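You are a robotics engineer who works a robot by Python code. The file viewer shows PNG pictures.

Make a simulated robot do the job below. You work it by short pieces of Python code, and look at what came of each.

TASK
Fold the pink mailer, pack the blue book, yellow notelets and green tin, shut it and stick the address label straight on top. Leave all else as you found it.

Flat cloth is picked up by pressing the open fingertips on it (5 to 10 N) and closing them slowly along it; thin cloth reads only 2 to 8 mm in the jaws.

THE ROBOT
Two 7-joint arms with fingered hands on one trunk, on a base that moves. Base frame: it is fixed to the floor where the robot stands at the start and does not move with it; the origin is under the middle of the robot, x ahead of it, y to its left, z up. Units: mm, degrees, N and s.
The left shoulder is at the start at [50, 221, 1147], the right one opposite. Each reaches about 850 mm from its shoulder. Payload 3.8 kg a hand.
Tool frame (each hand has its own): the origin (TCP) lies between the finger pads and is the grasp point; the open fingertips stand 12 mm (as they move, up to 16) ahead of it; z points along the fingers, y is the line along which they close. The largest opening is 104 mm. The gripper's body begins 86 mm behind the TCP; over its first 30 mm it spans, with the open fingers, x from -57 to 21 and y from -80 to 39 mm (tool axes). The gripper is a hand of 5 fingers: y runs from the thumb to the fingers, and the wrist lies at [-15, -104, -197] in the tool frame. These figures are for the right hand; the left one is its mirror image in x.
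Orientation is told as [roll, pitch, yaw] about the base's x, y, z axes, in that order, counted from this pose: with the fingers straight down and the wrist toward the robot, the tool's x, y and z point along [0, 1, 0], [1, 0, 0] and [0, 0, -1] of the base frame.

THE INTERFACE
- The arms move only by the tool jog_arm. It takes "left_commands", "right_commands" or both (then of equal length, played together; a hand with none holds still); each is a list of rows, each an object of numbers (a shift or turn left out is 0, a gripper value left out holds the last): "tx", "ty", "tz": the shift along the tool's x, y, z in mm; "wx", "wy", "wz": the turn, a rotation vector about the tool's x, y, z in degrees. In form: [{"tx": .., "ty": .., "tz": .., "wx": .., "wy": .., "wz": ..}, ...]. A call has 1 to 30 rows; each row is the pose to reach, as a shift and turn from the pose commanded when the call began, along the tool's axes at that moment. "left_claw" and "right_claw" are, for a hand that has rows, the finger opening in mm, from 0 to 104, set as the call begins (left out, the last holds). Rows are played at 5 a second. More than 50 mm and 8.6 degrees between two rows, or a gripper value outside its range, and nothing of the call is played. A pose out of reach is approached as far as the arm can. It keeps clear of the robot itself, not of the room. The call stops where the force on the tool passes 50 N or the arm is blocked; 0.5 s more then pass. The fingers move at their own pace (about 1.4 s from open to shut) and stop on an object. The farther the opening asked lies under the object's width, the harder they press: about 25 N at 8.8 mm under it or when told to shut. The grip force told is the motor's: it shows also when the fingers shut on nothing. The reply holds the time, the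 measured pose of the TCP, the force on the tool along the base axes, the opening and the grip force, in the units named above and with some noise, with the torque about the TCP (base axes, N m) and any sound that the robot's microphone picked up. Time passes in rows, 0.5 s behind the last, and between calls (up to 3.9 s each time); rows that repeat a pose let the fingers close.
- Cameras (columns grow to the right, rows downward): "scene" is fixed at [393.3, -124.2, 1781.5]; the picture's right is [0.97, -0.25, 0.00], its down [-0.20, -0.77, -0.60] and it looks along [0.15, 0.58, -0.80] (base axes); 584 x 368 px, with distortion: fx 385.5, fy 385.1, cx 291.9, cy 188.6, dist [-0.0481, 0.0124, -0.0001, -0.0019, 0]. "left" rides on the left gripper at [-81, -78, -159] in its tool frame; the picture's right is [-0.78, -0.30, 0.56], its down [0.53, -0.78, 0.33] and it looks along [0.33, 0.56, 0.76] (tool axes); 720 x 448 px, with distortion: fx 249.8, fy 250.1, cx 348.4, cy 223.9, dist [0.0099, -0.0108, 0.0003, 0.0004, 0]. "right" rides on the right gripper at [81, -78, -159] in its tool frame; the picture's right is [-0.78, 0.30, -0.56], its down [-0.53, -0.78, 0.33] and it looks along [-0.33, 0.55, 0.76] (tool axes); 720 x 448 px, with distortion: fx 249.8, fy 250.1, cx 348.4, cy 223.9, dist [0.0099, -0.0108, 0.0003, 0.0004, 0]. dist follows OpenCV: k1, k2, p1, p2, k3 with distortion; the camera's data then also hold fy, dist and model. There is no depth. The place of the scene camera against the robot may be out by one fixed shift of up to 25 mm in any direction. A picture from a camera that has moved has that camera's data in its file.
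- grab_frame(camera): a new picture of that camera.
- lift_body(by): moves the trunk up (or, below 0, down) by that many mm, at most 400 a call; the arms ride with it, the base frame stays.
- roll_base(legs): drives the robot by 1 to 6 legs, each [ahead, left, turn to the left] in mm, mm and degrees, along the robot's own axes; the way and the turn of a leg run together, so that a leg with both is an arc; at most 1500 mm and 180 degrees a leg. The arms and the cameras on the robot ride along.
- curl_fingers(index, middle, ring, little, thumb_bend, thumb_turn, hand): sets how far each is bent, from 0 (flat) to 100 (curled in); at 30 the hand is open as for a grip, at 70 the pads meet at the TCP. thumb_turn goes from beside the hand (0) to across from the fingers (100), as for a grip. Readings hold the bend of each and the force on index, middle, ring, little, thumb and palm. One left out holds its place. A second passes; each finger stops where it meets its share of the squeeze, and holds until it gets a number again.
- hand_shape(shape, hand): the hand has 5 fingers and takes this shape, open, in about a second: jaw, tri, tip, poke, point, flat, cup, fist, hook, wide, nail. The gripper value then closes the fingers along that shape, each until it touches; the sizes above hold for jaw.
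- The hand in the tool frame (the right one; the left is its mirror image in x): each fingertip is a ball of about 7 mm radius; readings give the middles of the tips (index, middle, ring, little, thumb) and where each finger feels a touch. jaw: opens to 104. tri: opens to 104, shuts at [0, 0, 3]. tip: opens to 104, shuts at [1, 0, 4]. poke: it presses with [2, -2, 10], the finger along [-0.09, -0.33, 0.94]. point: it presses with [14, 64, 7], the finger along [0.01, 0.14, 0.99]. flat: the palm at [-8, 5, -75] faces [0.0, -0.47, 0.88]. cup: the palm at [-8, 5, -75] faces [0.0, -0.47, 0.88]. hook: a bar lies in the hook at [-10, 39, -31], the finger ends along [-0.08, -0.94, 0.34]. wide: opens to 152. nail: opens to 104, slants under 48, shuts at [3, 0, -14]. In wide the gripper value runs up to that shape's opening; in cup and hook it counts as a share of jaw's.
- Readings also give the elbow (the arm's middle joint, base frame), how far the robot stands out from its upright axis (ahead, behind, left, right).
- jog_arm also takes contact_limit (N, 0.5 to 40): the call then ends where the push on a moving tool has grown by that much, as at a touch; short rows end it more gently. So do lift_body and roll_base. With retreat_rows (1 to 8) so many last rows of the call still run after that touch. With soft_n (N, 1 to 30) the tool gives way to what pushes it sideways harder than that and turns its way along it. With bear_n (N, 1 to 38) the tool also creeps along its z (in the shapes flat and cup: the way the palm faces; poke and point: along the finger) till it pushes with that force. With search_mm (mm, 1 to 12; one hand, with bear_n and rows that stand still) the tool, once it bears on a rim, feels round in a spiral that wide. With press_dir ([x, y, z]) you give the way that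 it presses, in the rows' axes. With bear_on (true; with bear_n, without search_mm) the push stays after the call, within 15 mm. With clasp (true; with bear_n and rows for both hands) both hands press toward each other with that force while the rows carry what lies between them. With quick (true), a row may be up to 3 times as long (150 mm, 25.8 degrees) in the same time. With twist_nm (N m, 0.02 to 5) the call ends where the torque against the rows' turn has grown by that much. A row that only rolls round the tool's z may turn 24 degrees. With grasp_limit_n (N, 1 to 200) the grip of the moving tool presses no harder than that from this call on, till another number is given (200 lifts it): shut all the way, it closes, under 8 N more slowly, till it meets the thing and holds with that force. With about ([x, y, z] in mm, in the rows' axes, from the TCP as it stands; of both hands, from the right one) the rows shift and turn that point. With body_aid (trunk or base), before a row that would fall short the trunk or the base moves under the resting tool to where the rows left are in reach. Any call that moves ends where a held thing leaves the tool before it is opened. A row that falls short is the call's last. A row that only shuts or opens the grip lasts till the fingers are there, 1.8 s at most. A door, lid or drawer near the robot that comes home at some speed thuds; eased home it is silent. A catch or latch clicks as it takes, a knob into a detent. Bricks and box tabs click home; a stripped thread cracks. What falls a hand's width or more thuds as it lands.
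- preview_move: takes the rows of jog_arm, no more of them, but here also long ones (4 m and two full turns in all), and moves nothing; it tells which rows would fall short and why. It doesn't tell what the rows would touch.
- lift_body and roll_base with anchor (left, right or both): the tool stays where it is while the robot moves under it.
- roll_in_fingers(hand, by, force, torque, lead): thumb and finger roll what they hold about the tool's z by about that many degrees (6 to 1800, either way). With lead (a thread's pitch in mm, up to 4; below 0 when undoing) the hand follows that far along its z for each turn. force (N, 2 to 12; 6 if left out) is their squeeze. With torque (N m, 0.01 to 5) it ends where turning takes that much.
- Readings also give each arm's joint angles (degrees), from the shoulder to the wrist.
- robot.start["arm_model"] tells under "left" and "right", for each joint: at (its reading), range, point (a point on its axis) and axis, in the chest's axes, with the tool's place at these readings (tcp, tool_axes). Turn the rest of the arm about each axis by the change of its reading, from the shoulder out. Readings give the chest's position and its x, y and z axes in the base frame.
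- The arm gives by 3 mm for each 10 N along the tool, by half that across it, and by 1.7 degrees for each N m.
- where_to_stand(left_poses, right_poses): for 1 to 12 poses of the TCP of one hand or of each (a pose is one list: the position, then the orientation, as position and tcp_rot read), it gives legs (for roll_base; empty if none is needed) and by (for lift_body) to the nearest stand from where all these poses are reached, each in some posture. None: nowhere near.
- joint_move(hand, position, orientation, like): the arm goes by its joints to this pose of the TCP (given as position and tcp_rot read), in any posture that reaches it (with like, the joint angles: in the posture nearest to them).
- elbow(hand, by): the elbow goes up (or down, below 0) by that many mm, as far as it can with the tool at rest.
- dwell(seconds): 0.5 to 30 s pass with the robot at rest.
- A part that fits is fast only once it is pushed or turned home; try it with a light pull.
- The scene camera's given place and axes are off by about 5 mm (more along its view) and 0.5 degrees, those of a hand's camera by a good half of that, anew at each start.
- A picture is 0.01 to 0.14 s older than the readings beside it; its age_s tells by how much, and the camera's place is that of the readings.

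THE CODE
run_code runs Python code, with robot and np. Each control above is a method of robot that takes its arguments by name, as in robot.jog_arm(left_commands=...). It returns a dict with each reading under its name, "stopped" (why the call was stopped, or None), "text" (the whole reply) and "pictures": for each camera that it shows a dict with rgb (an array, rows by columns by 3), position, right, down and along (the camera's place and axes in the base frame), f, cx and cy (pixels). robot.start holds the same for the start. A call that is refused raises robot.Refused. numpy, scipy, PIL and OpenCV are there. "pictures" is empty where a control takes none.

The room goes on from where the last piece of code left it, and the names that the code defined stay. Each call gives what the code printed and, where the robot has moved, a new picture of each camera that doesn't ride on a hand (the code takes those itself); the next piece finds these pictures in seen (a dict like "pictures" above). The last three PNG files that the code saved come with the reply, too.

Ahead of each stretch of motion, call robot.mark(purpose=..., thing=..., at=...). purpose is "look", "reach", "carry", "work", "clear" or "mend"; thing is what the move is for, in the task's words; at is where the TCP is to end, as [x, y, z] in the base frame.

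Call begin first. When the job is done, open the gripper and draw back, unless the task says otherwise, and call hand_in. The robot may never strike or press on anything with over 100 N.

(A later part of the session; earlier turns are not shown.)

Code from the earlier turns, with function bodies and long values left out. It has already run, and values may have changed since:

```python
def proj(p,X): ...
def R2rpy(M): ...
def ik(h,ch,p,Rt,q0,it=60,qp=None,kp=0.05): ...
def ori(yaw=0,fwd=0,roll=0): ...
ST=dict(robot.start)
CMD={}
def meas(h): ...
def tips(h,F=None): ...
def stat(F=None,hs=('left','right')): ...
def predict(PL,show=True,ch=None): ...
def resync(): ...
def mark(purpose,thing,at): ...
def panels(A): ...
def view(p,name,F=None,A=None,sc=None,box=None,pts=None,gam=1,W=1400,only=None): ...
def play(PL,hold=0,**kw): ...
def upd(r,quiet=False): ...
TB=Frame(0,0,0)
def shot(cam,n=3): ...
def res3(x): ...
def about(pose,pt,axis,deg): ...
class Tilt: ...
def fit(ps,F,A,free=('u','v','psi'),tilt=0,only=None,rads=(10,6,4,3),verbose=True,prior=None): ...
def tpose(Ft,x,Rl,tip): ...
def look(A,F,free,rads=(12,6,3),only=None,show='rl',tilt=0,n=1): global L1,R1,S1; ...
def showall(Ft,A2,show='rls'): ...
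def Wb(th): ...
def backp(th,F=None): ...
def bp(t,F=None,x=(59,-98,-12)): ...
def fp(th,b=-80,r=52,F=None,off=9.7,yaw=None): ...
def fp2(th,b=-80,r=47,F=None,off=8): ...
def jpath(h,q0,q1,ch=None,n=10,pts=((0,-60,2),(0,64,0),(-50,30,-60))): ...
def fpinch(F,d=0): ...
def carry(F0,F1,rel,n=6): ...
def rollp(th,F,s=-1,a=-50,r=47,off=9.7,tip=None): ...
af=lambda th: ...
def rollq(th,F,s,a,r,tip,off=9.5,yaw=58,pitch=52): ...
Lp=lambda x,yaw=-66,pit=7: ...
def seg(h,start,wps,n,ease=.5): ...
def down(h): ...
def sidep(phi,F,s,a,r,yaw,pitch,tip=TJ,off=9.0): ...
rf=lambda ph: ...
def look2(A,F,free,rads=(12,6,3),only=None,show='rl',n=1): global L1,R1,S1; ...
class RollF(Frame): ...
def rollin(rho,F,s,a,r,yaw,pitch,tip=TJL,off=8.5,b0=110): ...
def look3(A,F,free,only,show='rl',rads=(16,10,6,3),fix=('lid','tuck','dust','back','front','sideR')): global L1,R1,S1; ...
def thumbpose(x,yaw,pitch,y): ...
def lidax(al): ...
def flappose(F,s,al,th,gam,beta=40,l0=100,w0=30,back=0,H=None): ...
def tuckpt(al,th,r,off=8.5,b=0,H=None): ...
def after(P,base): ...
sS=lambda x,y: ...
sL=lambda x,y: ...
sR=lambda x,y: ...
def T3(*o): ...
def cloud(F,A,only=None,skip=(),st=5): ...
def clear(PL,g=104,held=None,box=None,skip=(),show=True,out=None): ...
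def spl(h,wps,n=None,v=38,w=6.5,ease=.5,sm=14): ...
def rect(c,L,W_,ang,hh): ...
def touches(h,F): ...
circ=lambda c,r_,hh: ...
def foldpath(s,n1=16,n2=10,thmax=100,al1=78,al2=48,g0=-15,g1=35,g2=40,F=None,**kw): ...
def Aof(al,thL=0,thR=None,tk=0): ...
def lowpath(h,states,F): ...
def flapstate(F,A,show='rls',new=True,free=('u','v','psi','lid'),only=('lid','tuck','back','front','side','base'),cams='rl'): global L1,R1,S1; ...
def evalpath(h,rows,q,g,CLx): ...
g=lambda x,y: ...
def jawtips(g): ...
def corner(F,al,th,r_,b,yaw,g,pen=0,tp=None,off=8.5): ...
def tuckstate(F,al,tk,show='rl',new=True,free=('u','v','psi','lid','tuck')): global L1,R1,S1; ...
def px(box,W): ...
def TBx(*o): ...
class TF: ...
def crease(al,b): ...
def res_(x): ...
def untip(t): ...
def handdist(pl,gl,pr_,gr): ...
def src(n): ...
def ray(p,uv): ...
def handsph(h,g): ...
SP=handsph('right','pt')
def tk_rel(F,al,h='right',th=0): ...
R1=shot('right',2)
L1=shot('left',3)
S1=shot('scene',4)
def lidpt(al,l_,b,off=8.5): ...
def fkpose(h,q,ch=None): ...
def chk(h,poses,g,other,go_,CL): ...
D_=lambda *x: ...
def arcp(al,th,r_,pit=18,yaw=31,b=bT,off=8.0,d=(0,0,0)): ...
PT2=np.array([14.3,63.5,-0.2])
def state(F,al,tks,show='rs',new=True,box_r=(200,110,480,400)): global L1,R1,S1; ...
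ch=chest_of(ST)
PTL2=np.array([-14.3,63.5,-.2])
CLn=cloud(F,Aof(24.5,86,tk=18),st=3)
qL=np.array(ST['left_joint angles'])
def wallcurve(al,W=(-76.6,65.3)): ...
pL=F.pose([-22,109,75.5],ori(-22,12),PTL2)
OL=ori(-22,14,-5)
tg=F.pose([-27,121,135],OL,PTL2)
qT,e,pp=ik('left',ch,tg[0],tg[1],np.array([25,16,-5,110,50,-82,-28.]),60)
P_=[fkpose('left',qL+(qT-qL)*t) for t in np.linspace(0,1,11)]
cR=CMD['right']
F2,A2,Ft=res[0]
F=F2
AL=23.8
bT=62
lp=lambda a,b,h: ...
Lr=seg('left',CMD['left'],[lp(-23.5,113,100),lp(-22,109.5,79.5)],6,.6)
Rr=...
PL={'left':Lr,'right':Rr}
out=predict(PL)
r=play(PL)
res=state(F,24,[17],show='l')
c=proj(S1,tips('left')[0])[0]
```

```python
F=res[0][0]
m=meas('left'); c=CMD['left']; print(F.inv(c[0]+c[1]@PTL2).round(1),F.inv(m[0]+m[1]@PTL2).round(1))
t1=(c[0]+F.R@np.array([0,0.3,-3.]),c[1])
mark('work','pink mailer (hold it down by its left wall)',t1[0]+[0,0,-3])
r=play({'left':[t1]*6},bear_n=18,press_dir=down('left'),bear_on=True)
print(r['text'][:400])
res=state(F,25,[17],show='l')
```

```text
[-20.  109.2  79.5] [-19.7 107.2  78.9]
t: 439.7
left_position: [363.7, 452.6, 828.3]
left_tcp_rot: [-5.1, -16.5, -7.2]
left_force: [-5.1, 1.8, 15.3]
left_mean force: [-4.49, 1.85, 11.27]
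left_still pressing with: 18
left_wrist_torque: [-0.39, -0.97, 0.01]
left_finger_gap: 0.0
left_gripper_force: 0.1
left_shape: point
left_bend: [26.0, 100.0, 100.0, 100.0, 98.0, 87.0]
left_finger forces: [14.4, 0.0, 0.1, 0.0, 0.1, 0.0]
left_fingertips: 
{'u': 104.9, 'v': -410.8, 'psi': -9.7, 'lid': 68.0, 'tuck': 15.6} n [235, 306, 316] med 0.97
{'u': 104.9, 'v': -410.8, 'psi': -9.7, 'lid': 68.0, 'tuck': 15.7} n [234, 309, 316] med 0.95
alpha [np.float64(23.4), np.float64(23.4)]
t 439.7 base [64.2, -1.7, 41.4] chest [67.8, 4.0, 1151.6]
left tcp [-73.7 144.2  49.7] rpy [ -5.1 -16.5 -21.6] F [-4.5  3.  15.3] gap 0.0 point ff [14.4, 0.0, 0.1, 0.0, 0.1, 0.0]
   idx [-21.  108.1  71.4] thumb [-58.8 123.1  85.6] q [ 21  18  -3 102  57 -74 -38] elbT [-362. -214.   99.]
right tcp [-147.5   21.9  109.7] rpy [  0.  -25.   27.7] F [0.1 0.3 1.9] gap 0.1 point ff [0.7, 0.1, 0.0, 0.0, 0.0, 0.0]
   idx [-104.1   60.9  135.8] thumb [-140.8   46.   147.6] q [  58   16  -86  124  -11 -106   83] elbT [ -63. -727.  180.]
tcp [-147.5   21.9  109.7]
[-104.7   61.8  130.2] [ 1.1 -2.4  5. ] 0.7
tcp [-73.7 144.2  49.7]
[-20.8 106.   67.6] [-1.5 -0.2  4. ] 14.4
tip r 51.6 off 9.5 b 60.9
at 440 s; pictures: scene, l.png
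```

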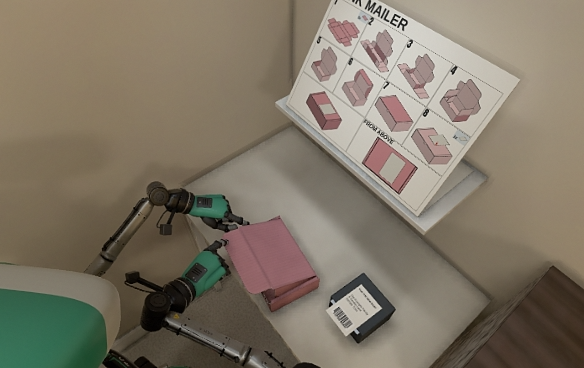

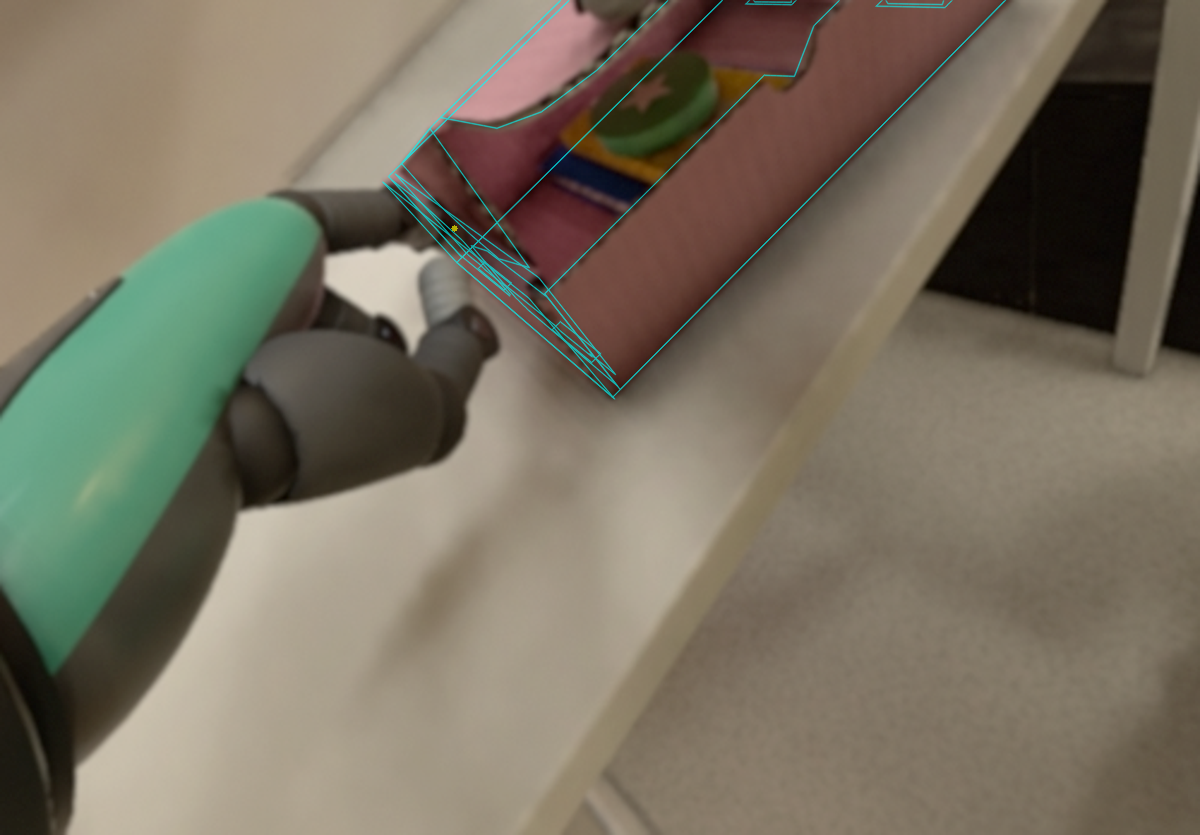

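```python
F=res[0][0]; AL=23.6
mR=meas('right'); cR=CMD['right']; print('cmd-meas',F.inv(cR[0]+cR[1]@PT2).round(1),F.inv(mR[0]+mR[1]@PT2).round(1))
WW=(-74.8,65.4)
def wp(al,r_,pit,yaw,pen,W=WW,d=(0,0,0)):
    th=wallcurve(al,W)[0]; return arcp(al,th,r_,pit=pit,yaw=yaw,b=bT,off=8-pen,d=d)
ps=[arcp(al,17,r_,pit=pit,yaw=yaw,b=bT,off=7) for al,r_,pit,yaw in ((21.5,51,26,27.5),(17,50.7,28,27),(12,50.3,30.5,26),(7,50,33,25),(3.2,49.7,35,24.5))]
ps+=[wp(2.0,49.3,37.5,24,3),wp(2.6,49,40.5,23.3,5.5),wp(3.4,48.6,43.5,22.6,6),wp(4.4,48.2,46.5,22,6.5),wp(5.3,48,49,21.5,7)]
print([F.inv(p[0]+p[1]@PT2).round().tolist() for p in ps]); predict({'right':ps})
mark('work','tuck flap of the pink mailer',ps[-1][0])
r=play({'right':ps})
res=state(F,5,[48,40],show='rls')
```

```text
cmd-meas [-102.6   61.7  137.8] [-103.3   61.2  136.7]
[[-106.0, 62.0, 126.0], [-110.0, 62.0, 112.0], [-113.0, 62.0, 96.0], [-115.0, 62.0, 80.0], [-115.0, 62.0, 68.0], [-114.0, 62.0, 60.0], [-111.0, 62.0, 54.0], [-108.0, 62.0, 49.0], [-103.0, 62.0, 46.0], [-99.0, 62.0, 44.0]]
pred right 10 rows; err 0.0 q [  51    9 -107   95  -42 -104  106] elb [-103. -701.  148.] elb v -727.0 -701.0 wr v max -415.0 wr [-230. -415.   47.]
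  right off 6.1 mm 0.9 deg, force 6.6
{'u': 103.5, 'v': -410.9, 'psi': -9.7, 'lid': 86.7, 'tuck': 41.9} n [106, 211, 316] med 0.74
{'u': 103.5, 'v': -410.9, 'psi': -9.7, 'lid': 86.7, 'tuck': 41.9} n [106, 209, 316] med 0.75
{'u': 103.2, 'v': -410.8, 'psi': -9.7, 'lid': 89.0, 'tuck': 41.1} n [90, 226, 297] med 0.53
alpha [np.float64(4.7), np.float64(4.7), np.float64(2.4)]
t 442.1 base [64.2, -1.7, 41.4] chest [66.9, 5.9, 1151.9]
left tcp [-71.2 144.   50.7] rpy [ -5.  -17.  -21.4] F [ 1.5  1.8 17.4] gap 0.0 point ff [17.4, 0.0, 0.0, 0.0, 0.1, 0.0]
   idx [-18.9 108.9  69.8] thumb [-56.6 123.   86.7] q [ 21  17  -3 102  57 -74 -38] elbT [-366. -210.  102.]
right tcp [-137.1   33.9   -2.5] rpy [  0.4 -49.9  21.3] F [-4.6 -0.5  4.7] gap 0.1 point ff [6.2, 0.0, 0.0, 0.0, 0.1, 0.1]
   idx [-105.    61.4   45.3] thumb [-144.    50.5   39.2] q [  45   10 -101   95  -50 -101  102] elbT [-121. -714.  127.]
tcp [-137.1   33.9   -2.5]
[-101.4   62.3   41.3] [-0.6 -0.7  5.4] 6.2
tcp [-71.2 144.   50.7]
[-19.1 105.5  67. ] [-3.   0.2  3.3] 17.4
tip r 50.5 off -0.4 b 61.4
at 442 s; pictures: scene, r.png, l.png, s.png
```

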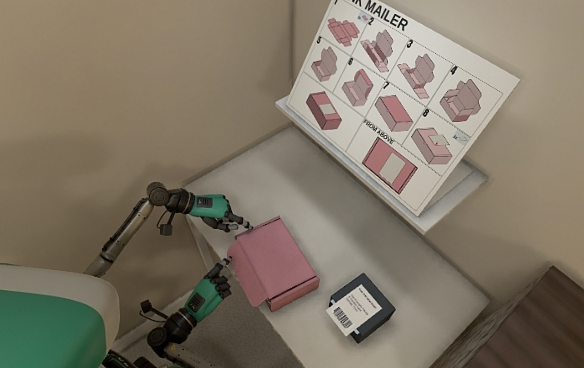

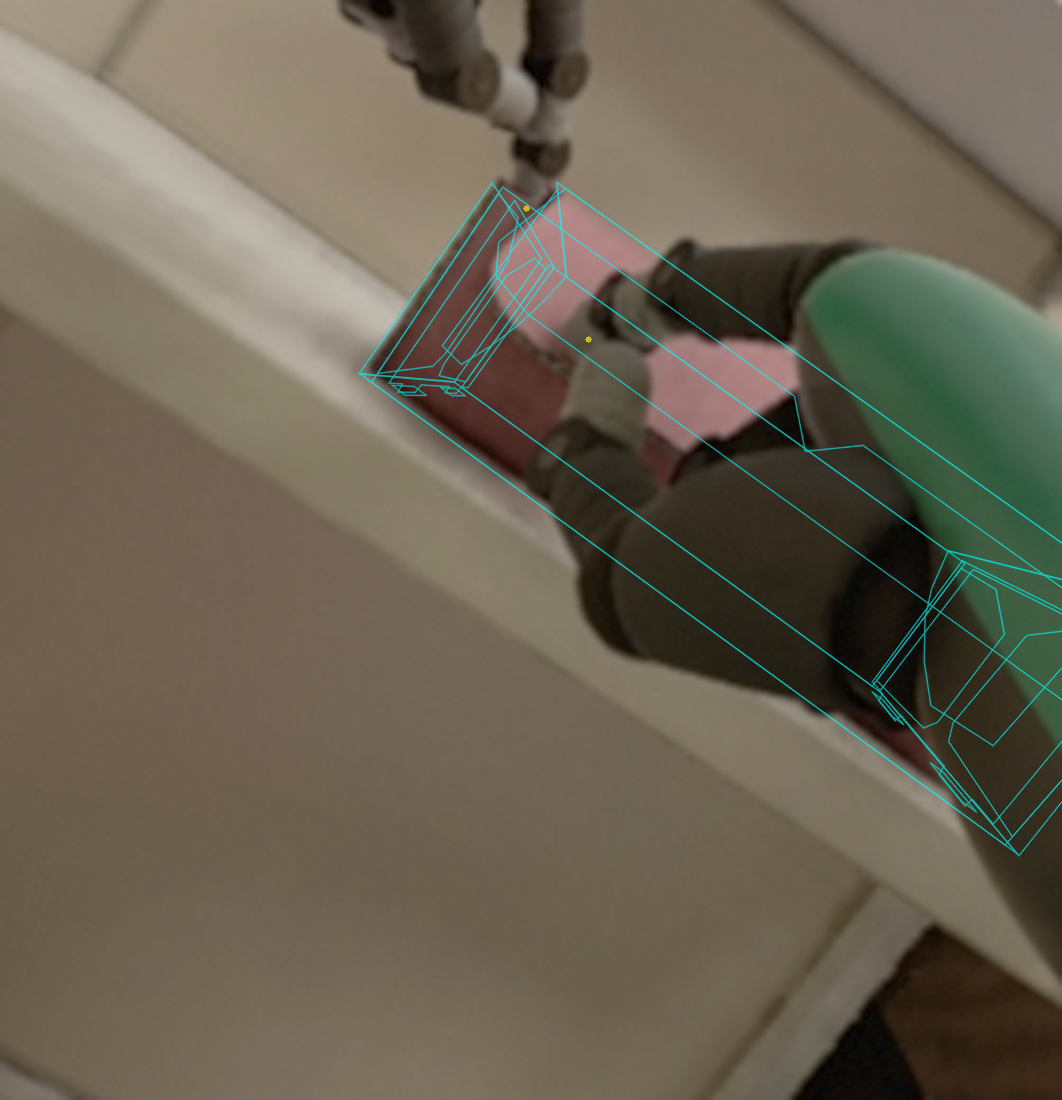

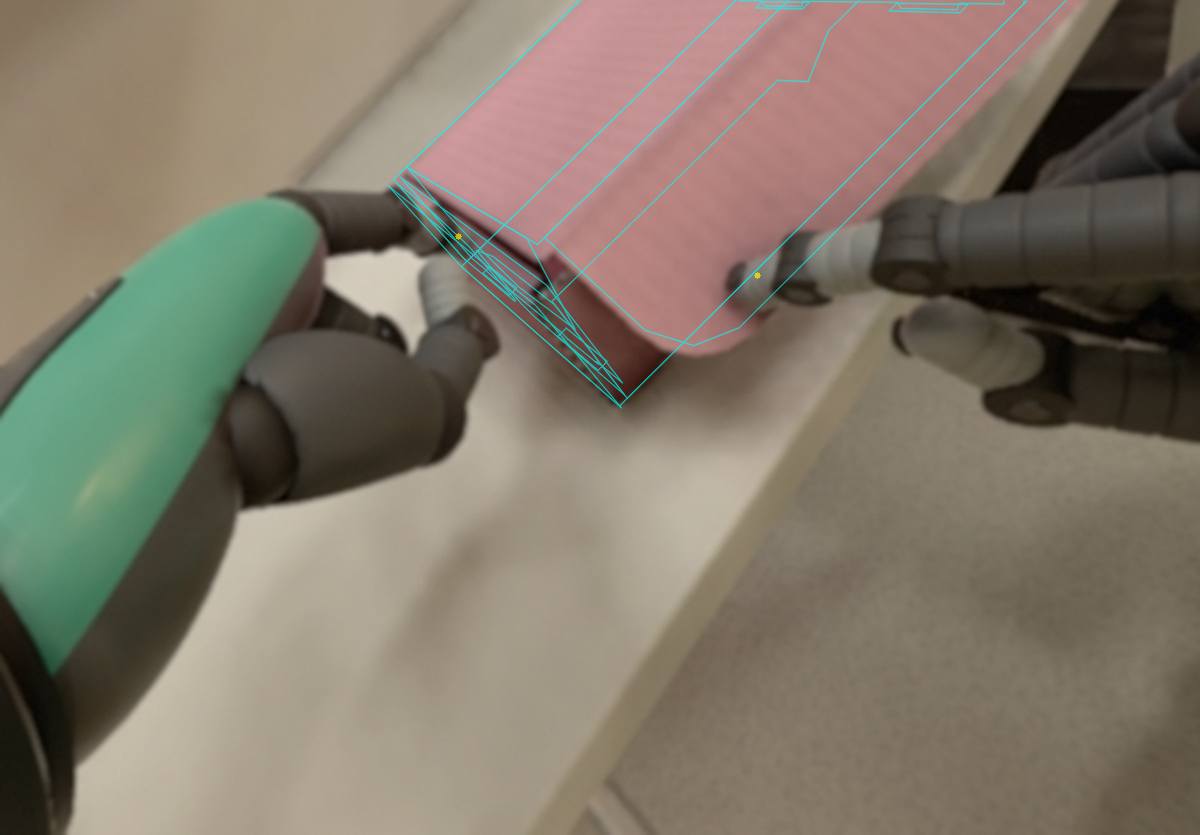

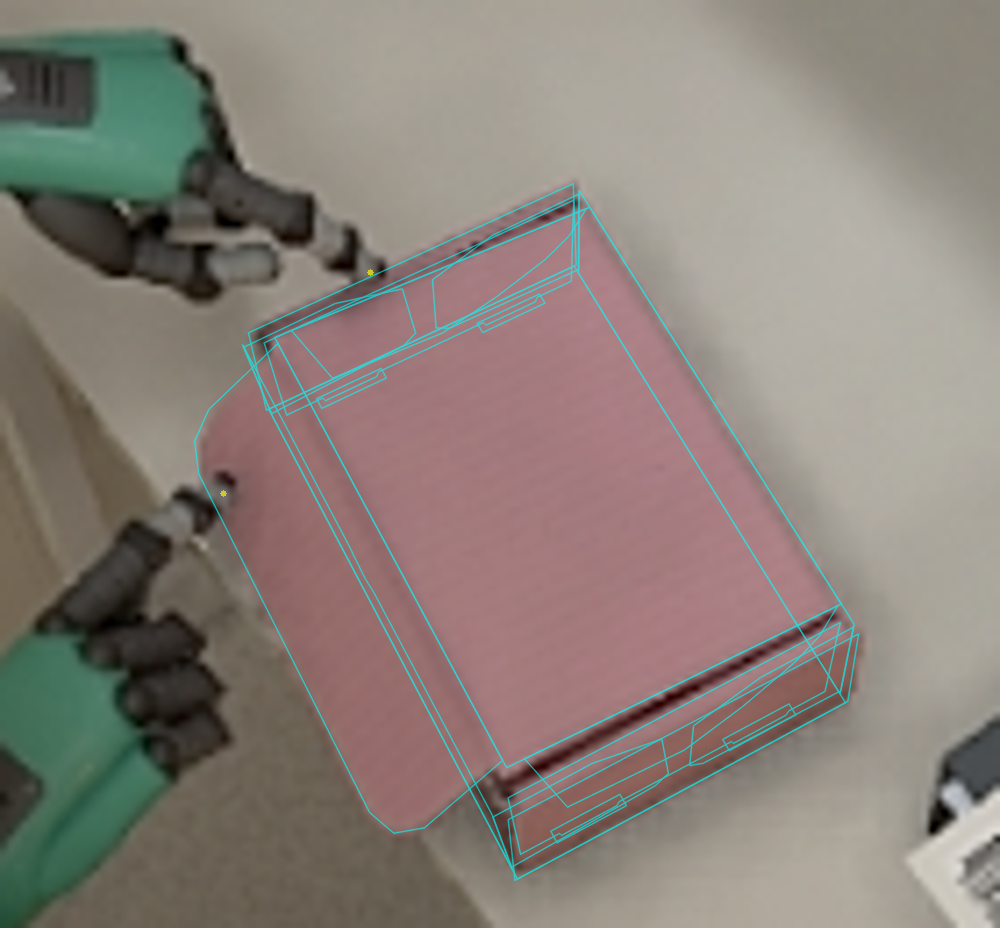

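```python
for al0,tk0 in ((2.5,45),(3.5,48)):
    F2,A2,Ft=fit([R1,L1,S1],res[2][0],Aof(al0,86,tk=tk0),('u','v','psi','lid','tuck','front','back'),rads=(5,4,3,2),only=('lid','tuck','back','front','side','base'))
    print('alpha',180-A2['back']-A2['lid'])
view(L1,'l.png',Ft,A2,box=(310,20,630,290),W=1300,gam=.8)
view(L1,'l2.png',box=(340,160,480,280),W=1100,gam=.7)
view(S1,'s.png',Ft,A2,box=(215,205,335,325),W=1000,gam=.8)
P_=panels(A2); print(P_['lid'].round(1),P_['front'].round(1)[[2,6]])
```

```text
{'u': 105.7, 'v': -410.7, 'psi': -9.9, 'lid': 86.7, 'tuck': 44.8, 'front': 89.1, 'back': 91.2} n [87, 226, 302] med 0.51
alpha 2.166545394189214
{'u': 105.6, 'v': -410.7, 'psi': -9.9, 'lid': 86.7, 'tuck': 44.7, 'front': 89.2, 'back': 91.1} n [87, 226, 303] med 0.50
alpha 2.1566430840411215
[[ 68.8 -97.   65. ]
 [ 68.8  97.   65. ]
 [-67.6  97.   70.1]
 [-67.6 -97.   70.1]] [[ -70.9  106.    65.5]
 [ -70.9 -106.    65.5]]
at 442 s; pictures: l.png, l2.png, s.png
```

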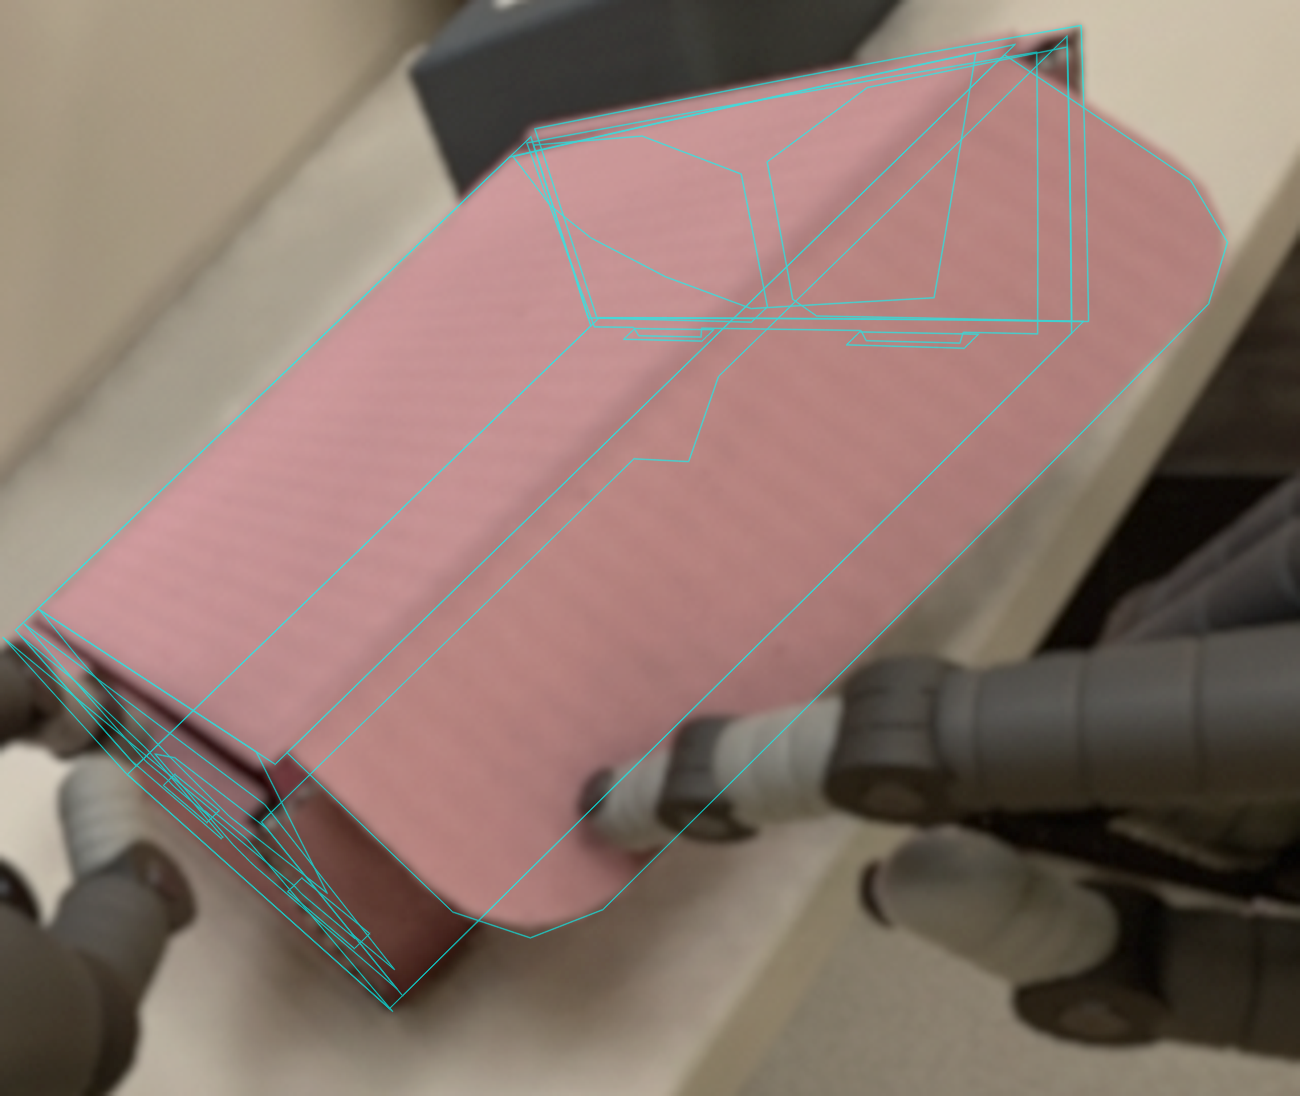

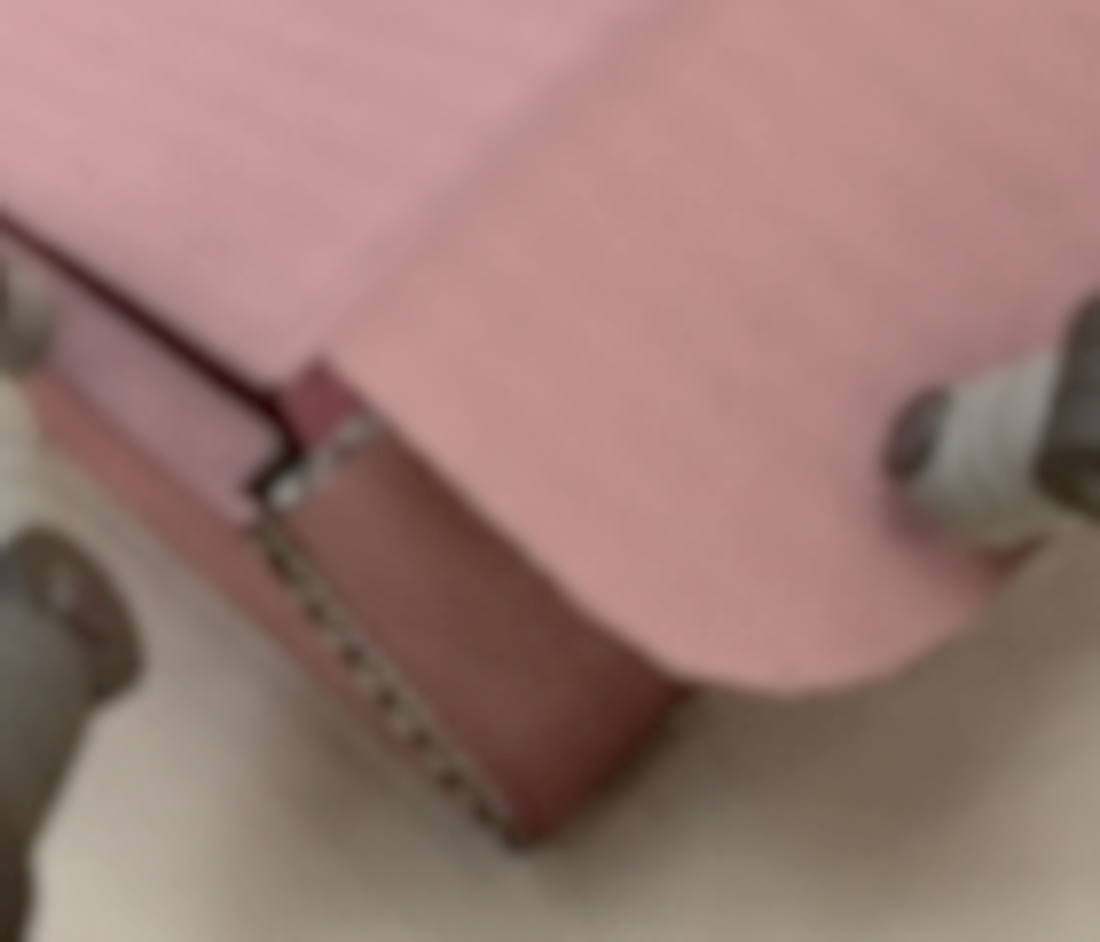

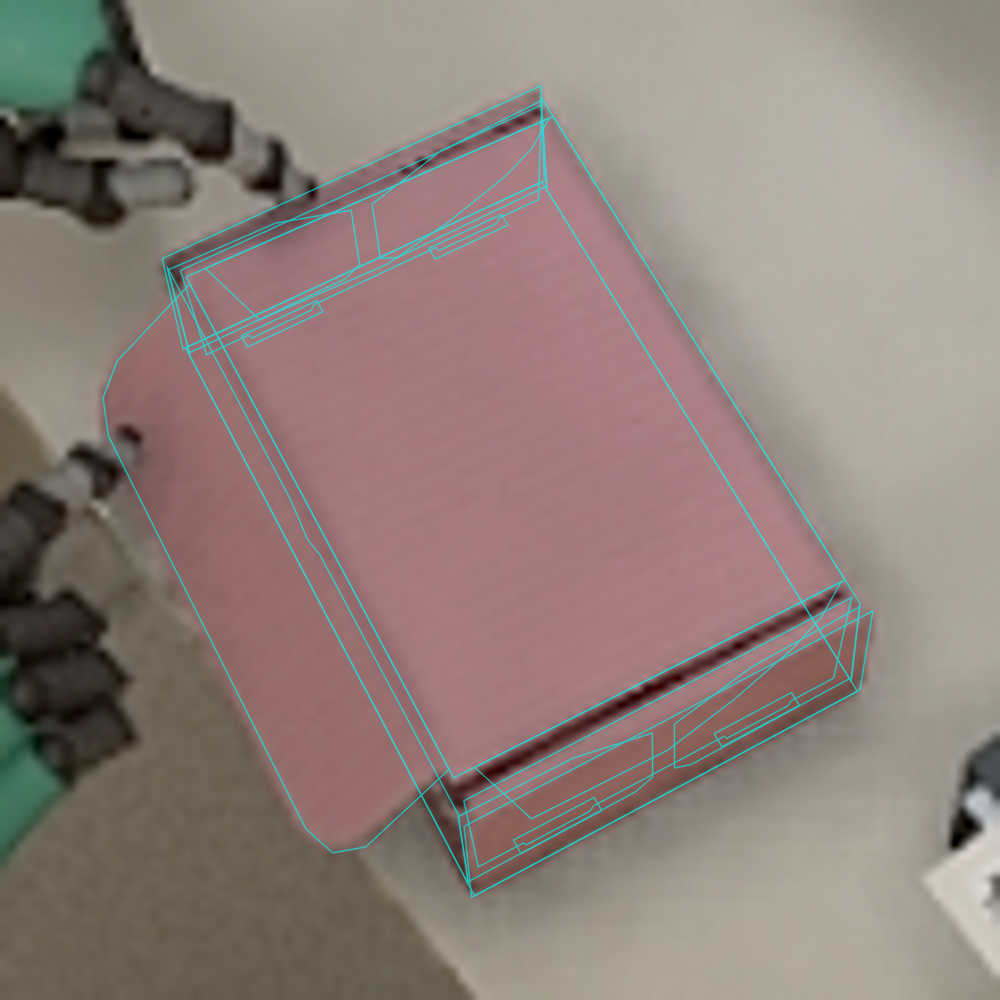

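```python
F=F2
def Cof(al,Ha): return np.array([Ha-136.5*np.cos(np.radians(al)),65+136.5*np.sin(np.radians(al))])
def phiw(al,Ha,W=(-72.4,65.5)):
    v=np.array(W)-Cof(al,Ha); D=np.linalg.norm(v); return np.degrees(np.arctan2(-v[1],-v[0])-np.arcsin(1.5/D)),D
def fing(al,ph,r_,off,Ha):
    t=np.radians(ph); x=Cof(al,Ha)+r_*np.array([-np.cos(t),-np.sin(t)])+off*np.array([-np.sin(t),np.cos(t)]); return np.array([x[0],bT,x[1]])
def Aof2(al,tk,Ha=69,fr=89):
    A=Aof(al,86,tk=tk); A['back']=np.degrees(np.arccos((Ha-70)/63.5)); A['lid']=180-A['back']-al; A['front']=fr; return A
cR=CMD['right']; print('cmd',F.inv(cR[0]+cR[1]@PT2).round(1),'meas',tips('right',F)[0].round(1),'model',fing(2.2,42.6,46,8.3,68.8).round(1))
ps=[];info=[]
for al,Ha,pit,r_,pen in ((3.4,68.8,52,46,8),(4.8,69,55,45.6,8.3),(6.6,69.2,58,45.2,8.5),(9,69.5,60,44.7,8.5),(12,70,61.5,44.2,8.5),(15.5,70.3,62.5,43.7,8.5),(19,70.6,63,43.2,8.5),(22.5,71,63,42.8,8.5),(25.5,71,63,42.5,8.5)):
    ph,D=phiw(al,Ha); x=fing(al,ph,r_,8.3-pen,Ha); ps.append(F.pose(x,ori(21-(pit-49)*.07,pit),PT2)); info.append((al,ph,Ha,fing(al,ph,r_,8.3,Ha)))
    print(al,round(ph,1),round(D,1),x.round(1))
out=predict({'right':ps}); print(out['right'][0].round().astype(int)[:,5])
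pL=meas('left')
for p_,(al,ph,Ha,x) in zip(ps,info):
    X=p_[0]+SP[:,:3]@p_[1].T; c=cloud(F,Aof2(al,al+ph,Ha),only=('lid','tuck','front','side')); d=c[0].query(X)[0]-SP[:,3]-1.5
    XT=TB.inv(X); dt=np.linalg.norm(np.c_[np.maximum(0,-XT[:,0]),np.maximum(0,XT[:,2])],axis=1)-SP[:,3]
    print(al,'box',d[2:].min().round(),'table',dt.min().round(),dt.argmin(),'hand',handdist(pL,'pt',p_,'pt'))
```

```text
cmd [-100.1   61.4   44. ] meas [-107.3   60.6   45.3] model [-107.1   62.    45.2]
3.4 47.4 9.1 [-98.8  62.   39.4]
4.8 56.7 12.2 [-92.1  62.   38.3]
6.6 63.2 16.3 [-86.6  62.   40.3]
9 67.3 22.0 [-82.4  62.   45. ]
12 69.4 29.3 [-78.9  62.   51.9]
15.5 70.5 37.7 [-75.7  62.   60.2]
19 70.5 46.1 [-72.7  62.   68.6]
22.5 69.9 54.5 [-69.6  62.   77. ]
25.5 69.5 61.7 [-66.9  62.   83.9]
pred right 9 rows; err 0.0 q [  49   10 -103   88  -57 -102  106] elb [-109. -707.  142.] elb v -707.0 -699.0 wr v max -410.0 wr [-192. -411.   24.]
Traceback (most recent call last):
  File "code241", line 14, in <module>
    out=predict({'right':ps}); print(out['right'][0].round().astype(int)[:,5])
                                     ^^^^^^^^^^^^^^^^^^^^^
AttributeError: 'list' object has no attribute 'round'. Did you mean: 'count'?
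at 442 s; pictures: none, as the robot has not moved
```

```python
pL=meas('left'); ok=True
for p_,(al,ph,Ha,x) in zip(ps,info):
    X=p_[0]+SP[:,:3]@p_[1].T; c=cloud(F,Aof2(al,al+ph,Ha),only=('lid','tuck','front','side')); d=c[0].query(X)[0]-SP[:,3]-1.5
    XT=TB.inv(X); dt=np.linalg.norm(np.c_[np.maximum(0,-XT[:,0]),np.maximum(0,XT[:,2])],axis=1)-SP[:,3]
    hd=handdist(pL,'pt',p_,'pt'); print(al,'box',d[2:].min().round(),'table',dt.min().round(),dt.argmin(),'hand',hd); ok&=(d[2:].min()>5 and dt.min()>2 and hd>15)
def state2(F,inits,show='ls',new=True,cams='ls',lbox=(310,20,630,290)):
    global R1,L1,S1
    if new: R1=shot('right',2); L1=shot('left',2); S1=shot('scene',2)
    P=[{'r':R1,'l':L1,'s':S1}[c] for c in cams]; res=[]
    for al,tk,Ha,fr in inits:
        F2,A2,Ft=fit(P,F,Aof2(al,tk,Ha,fr),('u','v','psi','lid','tuck','front','back'),rads=(8,5,3,2),only=('lid','tuck','back','front','side','base')); res.append((F2,A2,Ft)); print('  alpha %.1f'%(180-A2['back']-A2['lid']))
    F2,A2,Ft=res[0]; stat(F2); touches('right',F2); touches('left',F2); T_=panels(A2)['tuck']; print('crease',T_[0,[0,2]].round(1),'tuck tip',T_[4,[0,2]].round(1),'front top',panels(A2)['front'][2,[0,2]].round(1))
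    if 'l' in show: view(L1,'l.png',Ft,A2,box=lbox,W=1200,gam=.8,only=('lid','tuck','front','side'))
    if 'z' in show: view(L1,'l2.png',box=(330,110,500,280),W=1000,gam=.7)
    if 'r' in show: view(R1,'r.png',Ft,A2,box=(230,110,480,400),W=1000,gam=.7,only=('lid','tuck','front','side'))
    if 's' in show: view(S1,'s.png',Ft,A2,box=(210,200,340,330),W=1000,gam=.8,only=('lid','tuck','front','side'))
    return res
if ok:
    mark('work','tuck flap of the pink mailer',ps[-1][0])
    r=play({'right':ps}); print(r.get('sound'))
    res=state2(F,[(24,95,71,87),(21,90,70,88)],show='lzs')
```

```text
3.4 box 19.0 table 19.0 5 hand 61.0
4.8 box 19.0 table 10.0 5 hand 60.0
6.6 box 20.0 table 5.0 5 hand 58.0
9 box 20.0 table 5.0 5 hand 55.0
12 box 20.0 table 9.0 18 hand 52.0
15.5 box 20.0 table 10.0 19 hand 49.0
19 box 20.0 table 11.0 19 hand 48.0
22.5 box 18.0 table 16.0 19 hand 45.0
25.5 box 15.0 table 21.0 19 hand 44.0
  right off 2.6 mm 0.1 deg, force 3.3
None
{'u': 111.0, 'v': -415.8, 'psi': -9.1, 'lid': 69.9, 'tuck': 85.0, 'front': 89.0, 'back': 88.1} n [194, 259] med 0.50
  alpha 22.0
{'u': 113.0, 'v': -416.3, 'psi': -8.1, 'lid': 67.6, 'tuck': 83.8, 'front': 89.4, 'back': 90.4} n [190, 261] med 0.49
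  alpha 21.9
t 444.4 base [64.2, -1.7, 41.4] chest [68.2, 5.0, 1151.9]
left tcp [-77.2 148.8  49.7] rpy [ -5.  -17.  -22.1] F [-0.1  1.7 17.5] gap 96.2 point ff [21.5, 0.1, 0.0, 0.0, 0.0, 0.0]
   idx [-28.5 114.9  69. ] thumb [-62.8 127.6  85.7] q [ 20  17  -3 102  57 -74 -38] elbT [-362. -211.  102.]
right tcp [-95.8  42.4  28.7] rpy [ -0.3 -63.   19.5] F [-3.2 -0.3 -1. ] gap 0.1 point ff [0.0, 0.0, 0.1, 0.0, 2.0, 0.1]
   idx [-73.9  64.9  85.2] thumb [-111.1   56.4   69.1] q [ 43  11 -96  88 -64 -97 102] elbT [-127. -717.  124.]
tcp [-95.8  42.4  28.7]
[-112.6   51.2   47.6] [ -4.3 -20.6   6.9] 2.0
tcp [-77.2 148.8  49.7]
[-23.3 108.5  66.1] [-3.6  6.   5.2] 21.5
crease [-54.5 116. ] tuck tip [-80.3  65.2] front top [-71.1  65.5]
at 444 s; pictures: scene, l.png, l2.png, s.png
```

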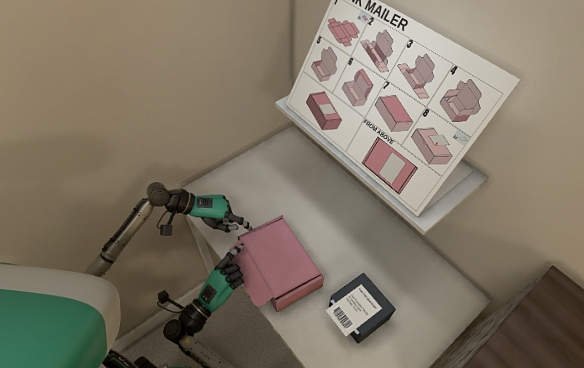

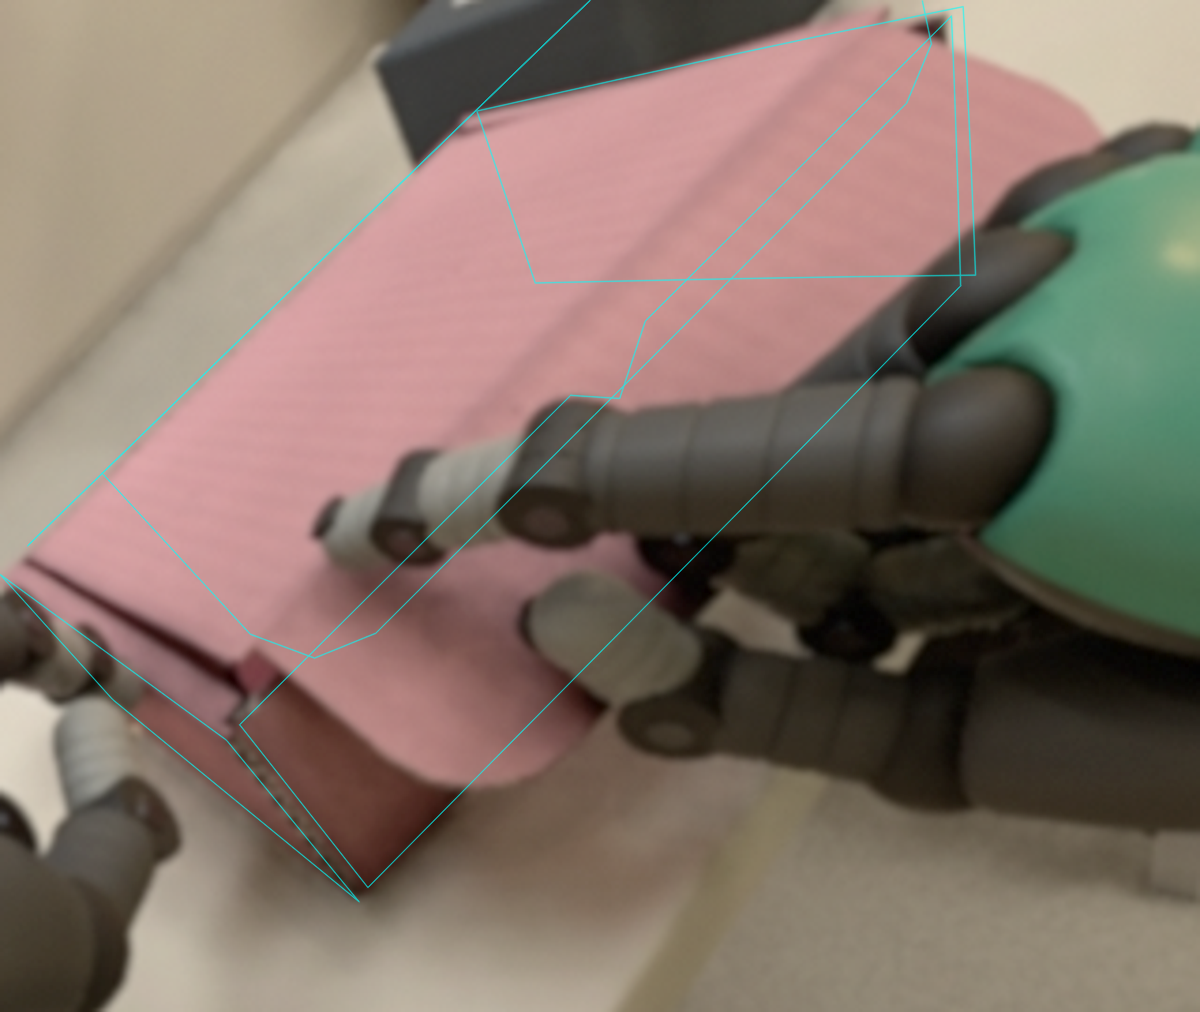

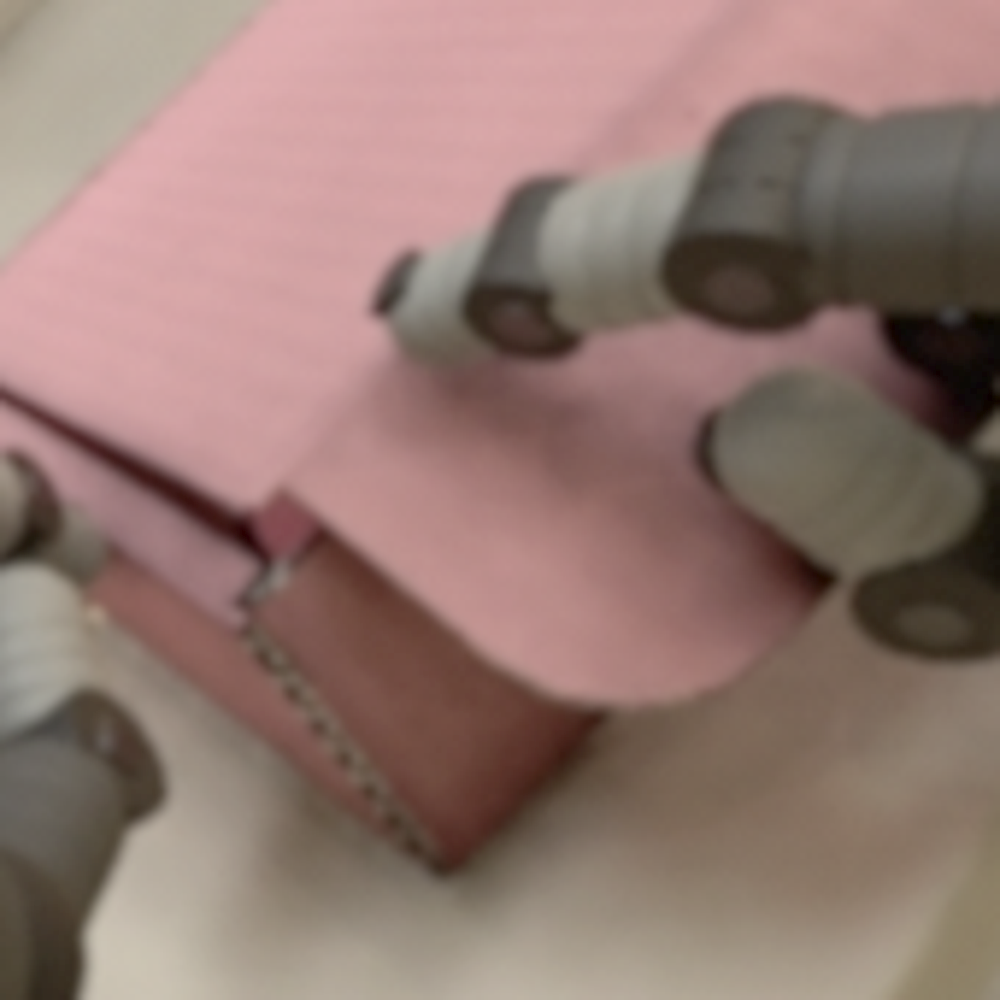

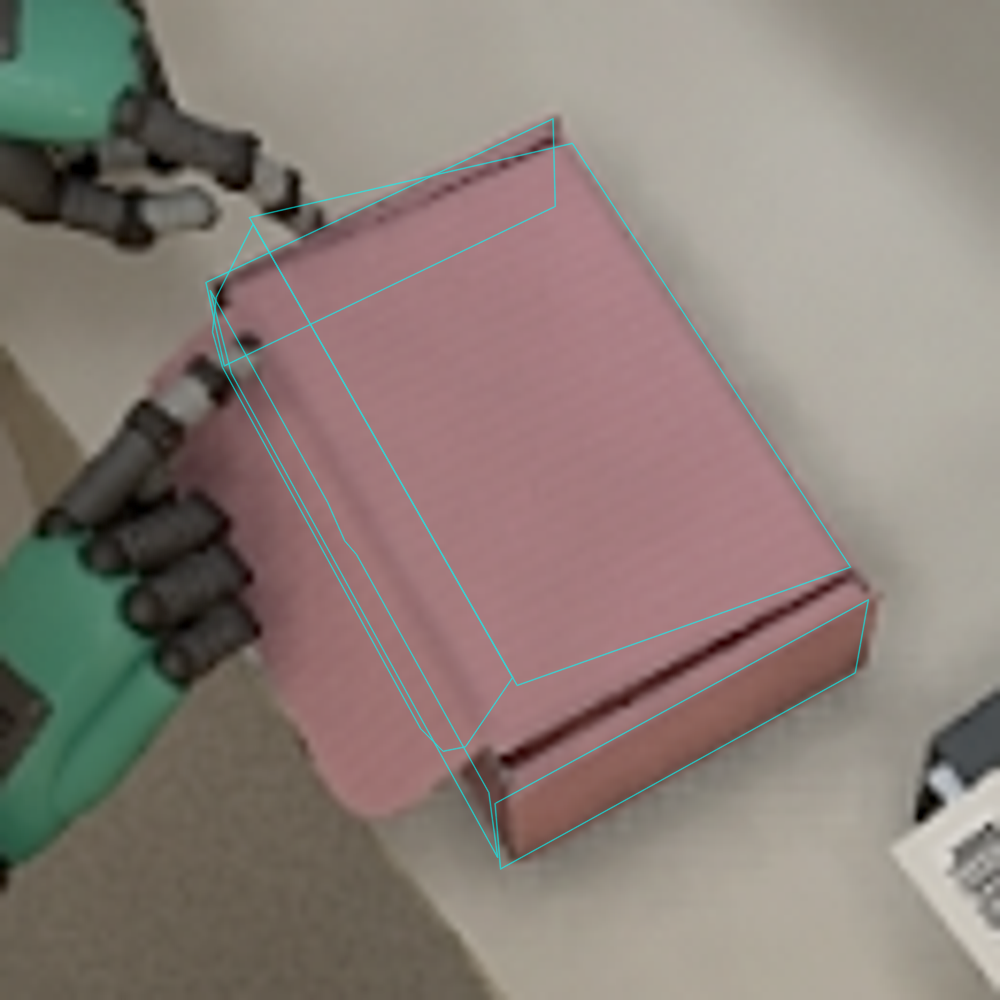

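```python
res=state2(res[0][0],[(2,36,70,88),(2,42,70,88)],show='lrs',new=False)
print(r['text'][:1800])
```

```text
{'u': 112.9, 'v': -416.0, 'psi': -8.3, 'lid': 85.6, 'tuck': 39.2, 'front': 89.6, 'back': 90.2} n [204, 294] med 0.52
  alpha 4.2
{'u': 112.9, 'v': -416.0, 'psi': -8.3, 'lid': 85.6, 'tuck': 39.3, 'front': 89.6, 'back': 90.2} n [204, 294] med 0.52
  alpha 4.2
t 444.4 base [64.2, -1.7, 41.4] chest [68.2, 5.0, 1151.9]
left tcp [-76.9 149.8  49.7] rpy [ -5.  -17.  -22.9] F [-0.   1.7 17.5] gap 96.2 point ff [21.5, 0.1, 0.0, 0.0, 0.0, 0.0]
   idx [-28.7 115.3  69. ] thumb [-62.8 128.4  85.7] q [ 20  17  -3 102  57 -74 -38] elbT [-362. -211.  102.]
right tcp [-97.   43.7  28.7] rpy [ -0.3 -63.   18.7] F [-3.2 -0.2 -1. ] gap 0.1 point ff [0.0, 0.0, 0.1, 0.0, 2.0, 0.1]
   idx [-74.8  65.9  85.2] thumb [-112.1   57.9   69.1] q [ 43  11 -96  88 -64 -97 102] elbT [-127. -717.  124.]
tcp [-97.   43.7  28.7]
[-113.8   52.8   47.6] [ -4.3 -20.6   6.9] 2.0
tcp [-76.9 149.8  49.7]
[-23.7 108.7  66.1] [-3.6  6.   5.2] 21.5
crease [-66.3  75. ] tuck tip [-113.    42.2] front top [-70.4  65.5]
t: 444.4
left_position: [365.5, 453.0, 828.3]
left_tcp_rot: [-5.0, -17.0, -7.1]
left_force: [-0.5, 1.6, 17.5]
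left_still pressing with: 18
left_wrist_torque: [-0.49, -1.08, 0.1]
left_finger_gap: 96.2
left_gripper_force: 0.0
left_shape: point
left_bend: [30.0, 100.0, 100.0, 100.0, 98.0, 87.0]
left_finger forces: [21.5, 0.1, 0.0, 0.0, 0.0, 0.0]
left_fingertips: [[-13.1, 61.0, -0.4], [9.8, -7.3, -57.2], [24.6, -9.2, -63.1], [37.0, -10.0, -67.5], [-16.6, 30.9, -26.9]]
left_touch: [[-16.7, 67.0, 4.8], -, -, -, -]
left_joint angles: [20.5, 17.4, -3.2, 102.4, 57.1, -73.6, -37.9]
left_elbow: [-36.9, 322.7, 880.1]
right_position: [375.1, 345.4, 807.3]
right_tcp_rot: [-0.3, -63.0, 34.5]
right_force: [-3.0, -1.1, -1.0]
right_wrist_torque: [0.01, -0.07, 0.06]
right_finger_gap: 0.1
right_gripper_force: 0.0
right_shape: point
right_bend: [28.0, 100.0, 100.0, 100.0, 98.0, 87.0]
right_finger forces: [0.0, 0.0, 0.1, 0.0, 2.0, 0.1]
right_fingertips: [[13.9, 63.1, -0.6], [-10.5, -6.0, -57.4], [-24.1, -9.8, -62.2], [-36.8, -10.0, -66.6], [18.2, 31.6, -27.1]]
right_touch: [-, -, -, -, [13.9, 11.0, -20.2]]
right_joint angles: [42.6, 10.7, -95.9, 88.2, -64.1, -97.3, 102.4]
right_elbow: [384.2, -42.5, 902.9]
trunk travel left (down, up): [-224.0, 232.0]
robot x, y, heading: [64.2, -1.7, 41.4]
stands out: [580.0, 365.0, 368.0, 359.0]
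chest position: [68.2, 5.0, 1151.9]
chest axes: [[0.7414, 0.6564, -0.1394], [-0.6629, 0.7487, -0.0001], [0.1043, 0.0924, 0.9902]]
at 444 s; pictures: l.png, r.png, s.png
```

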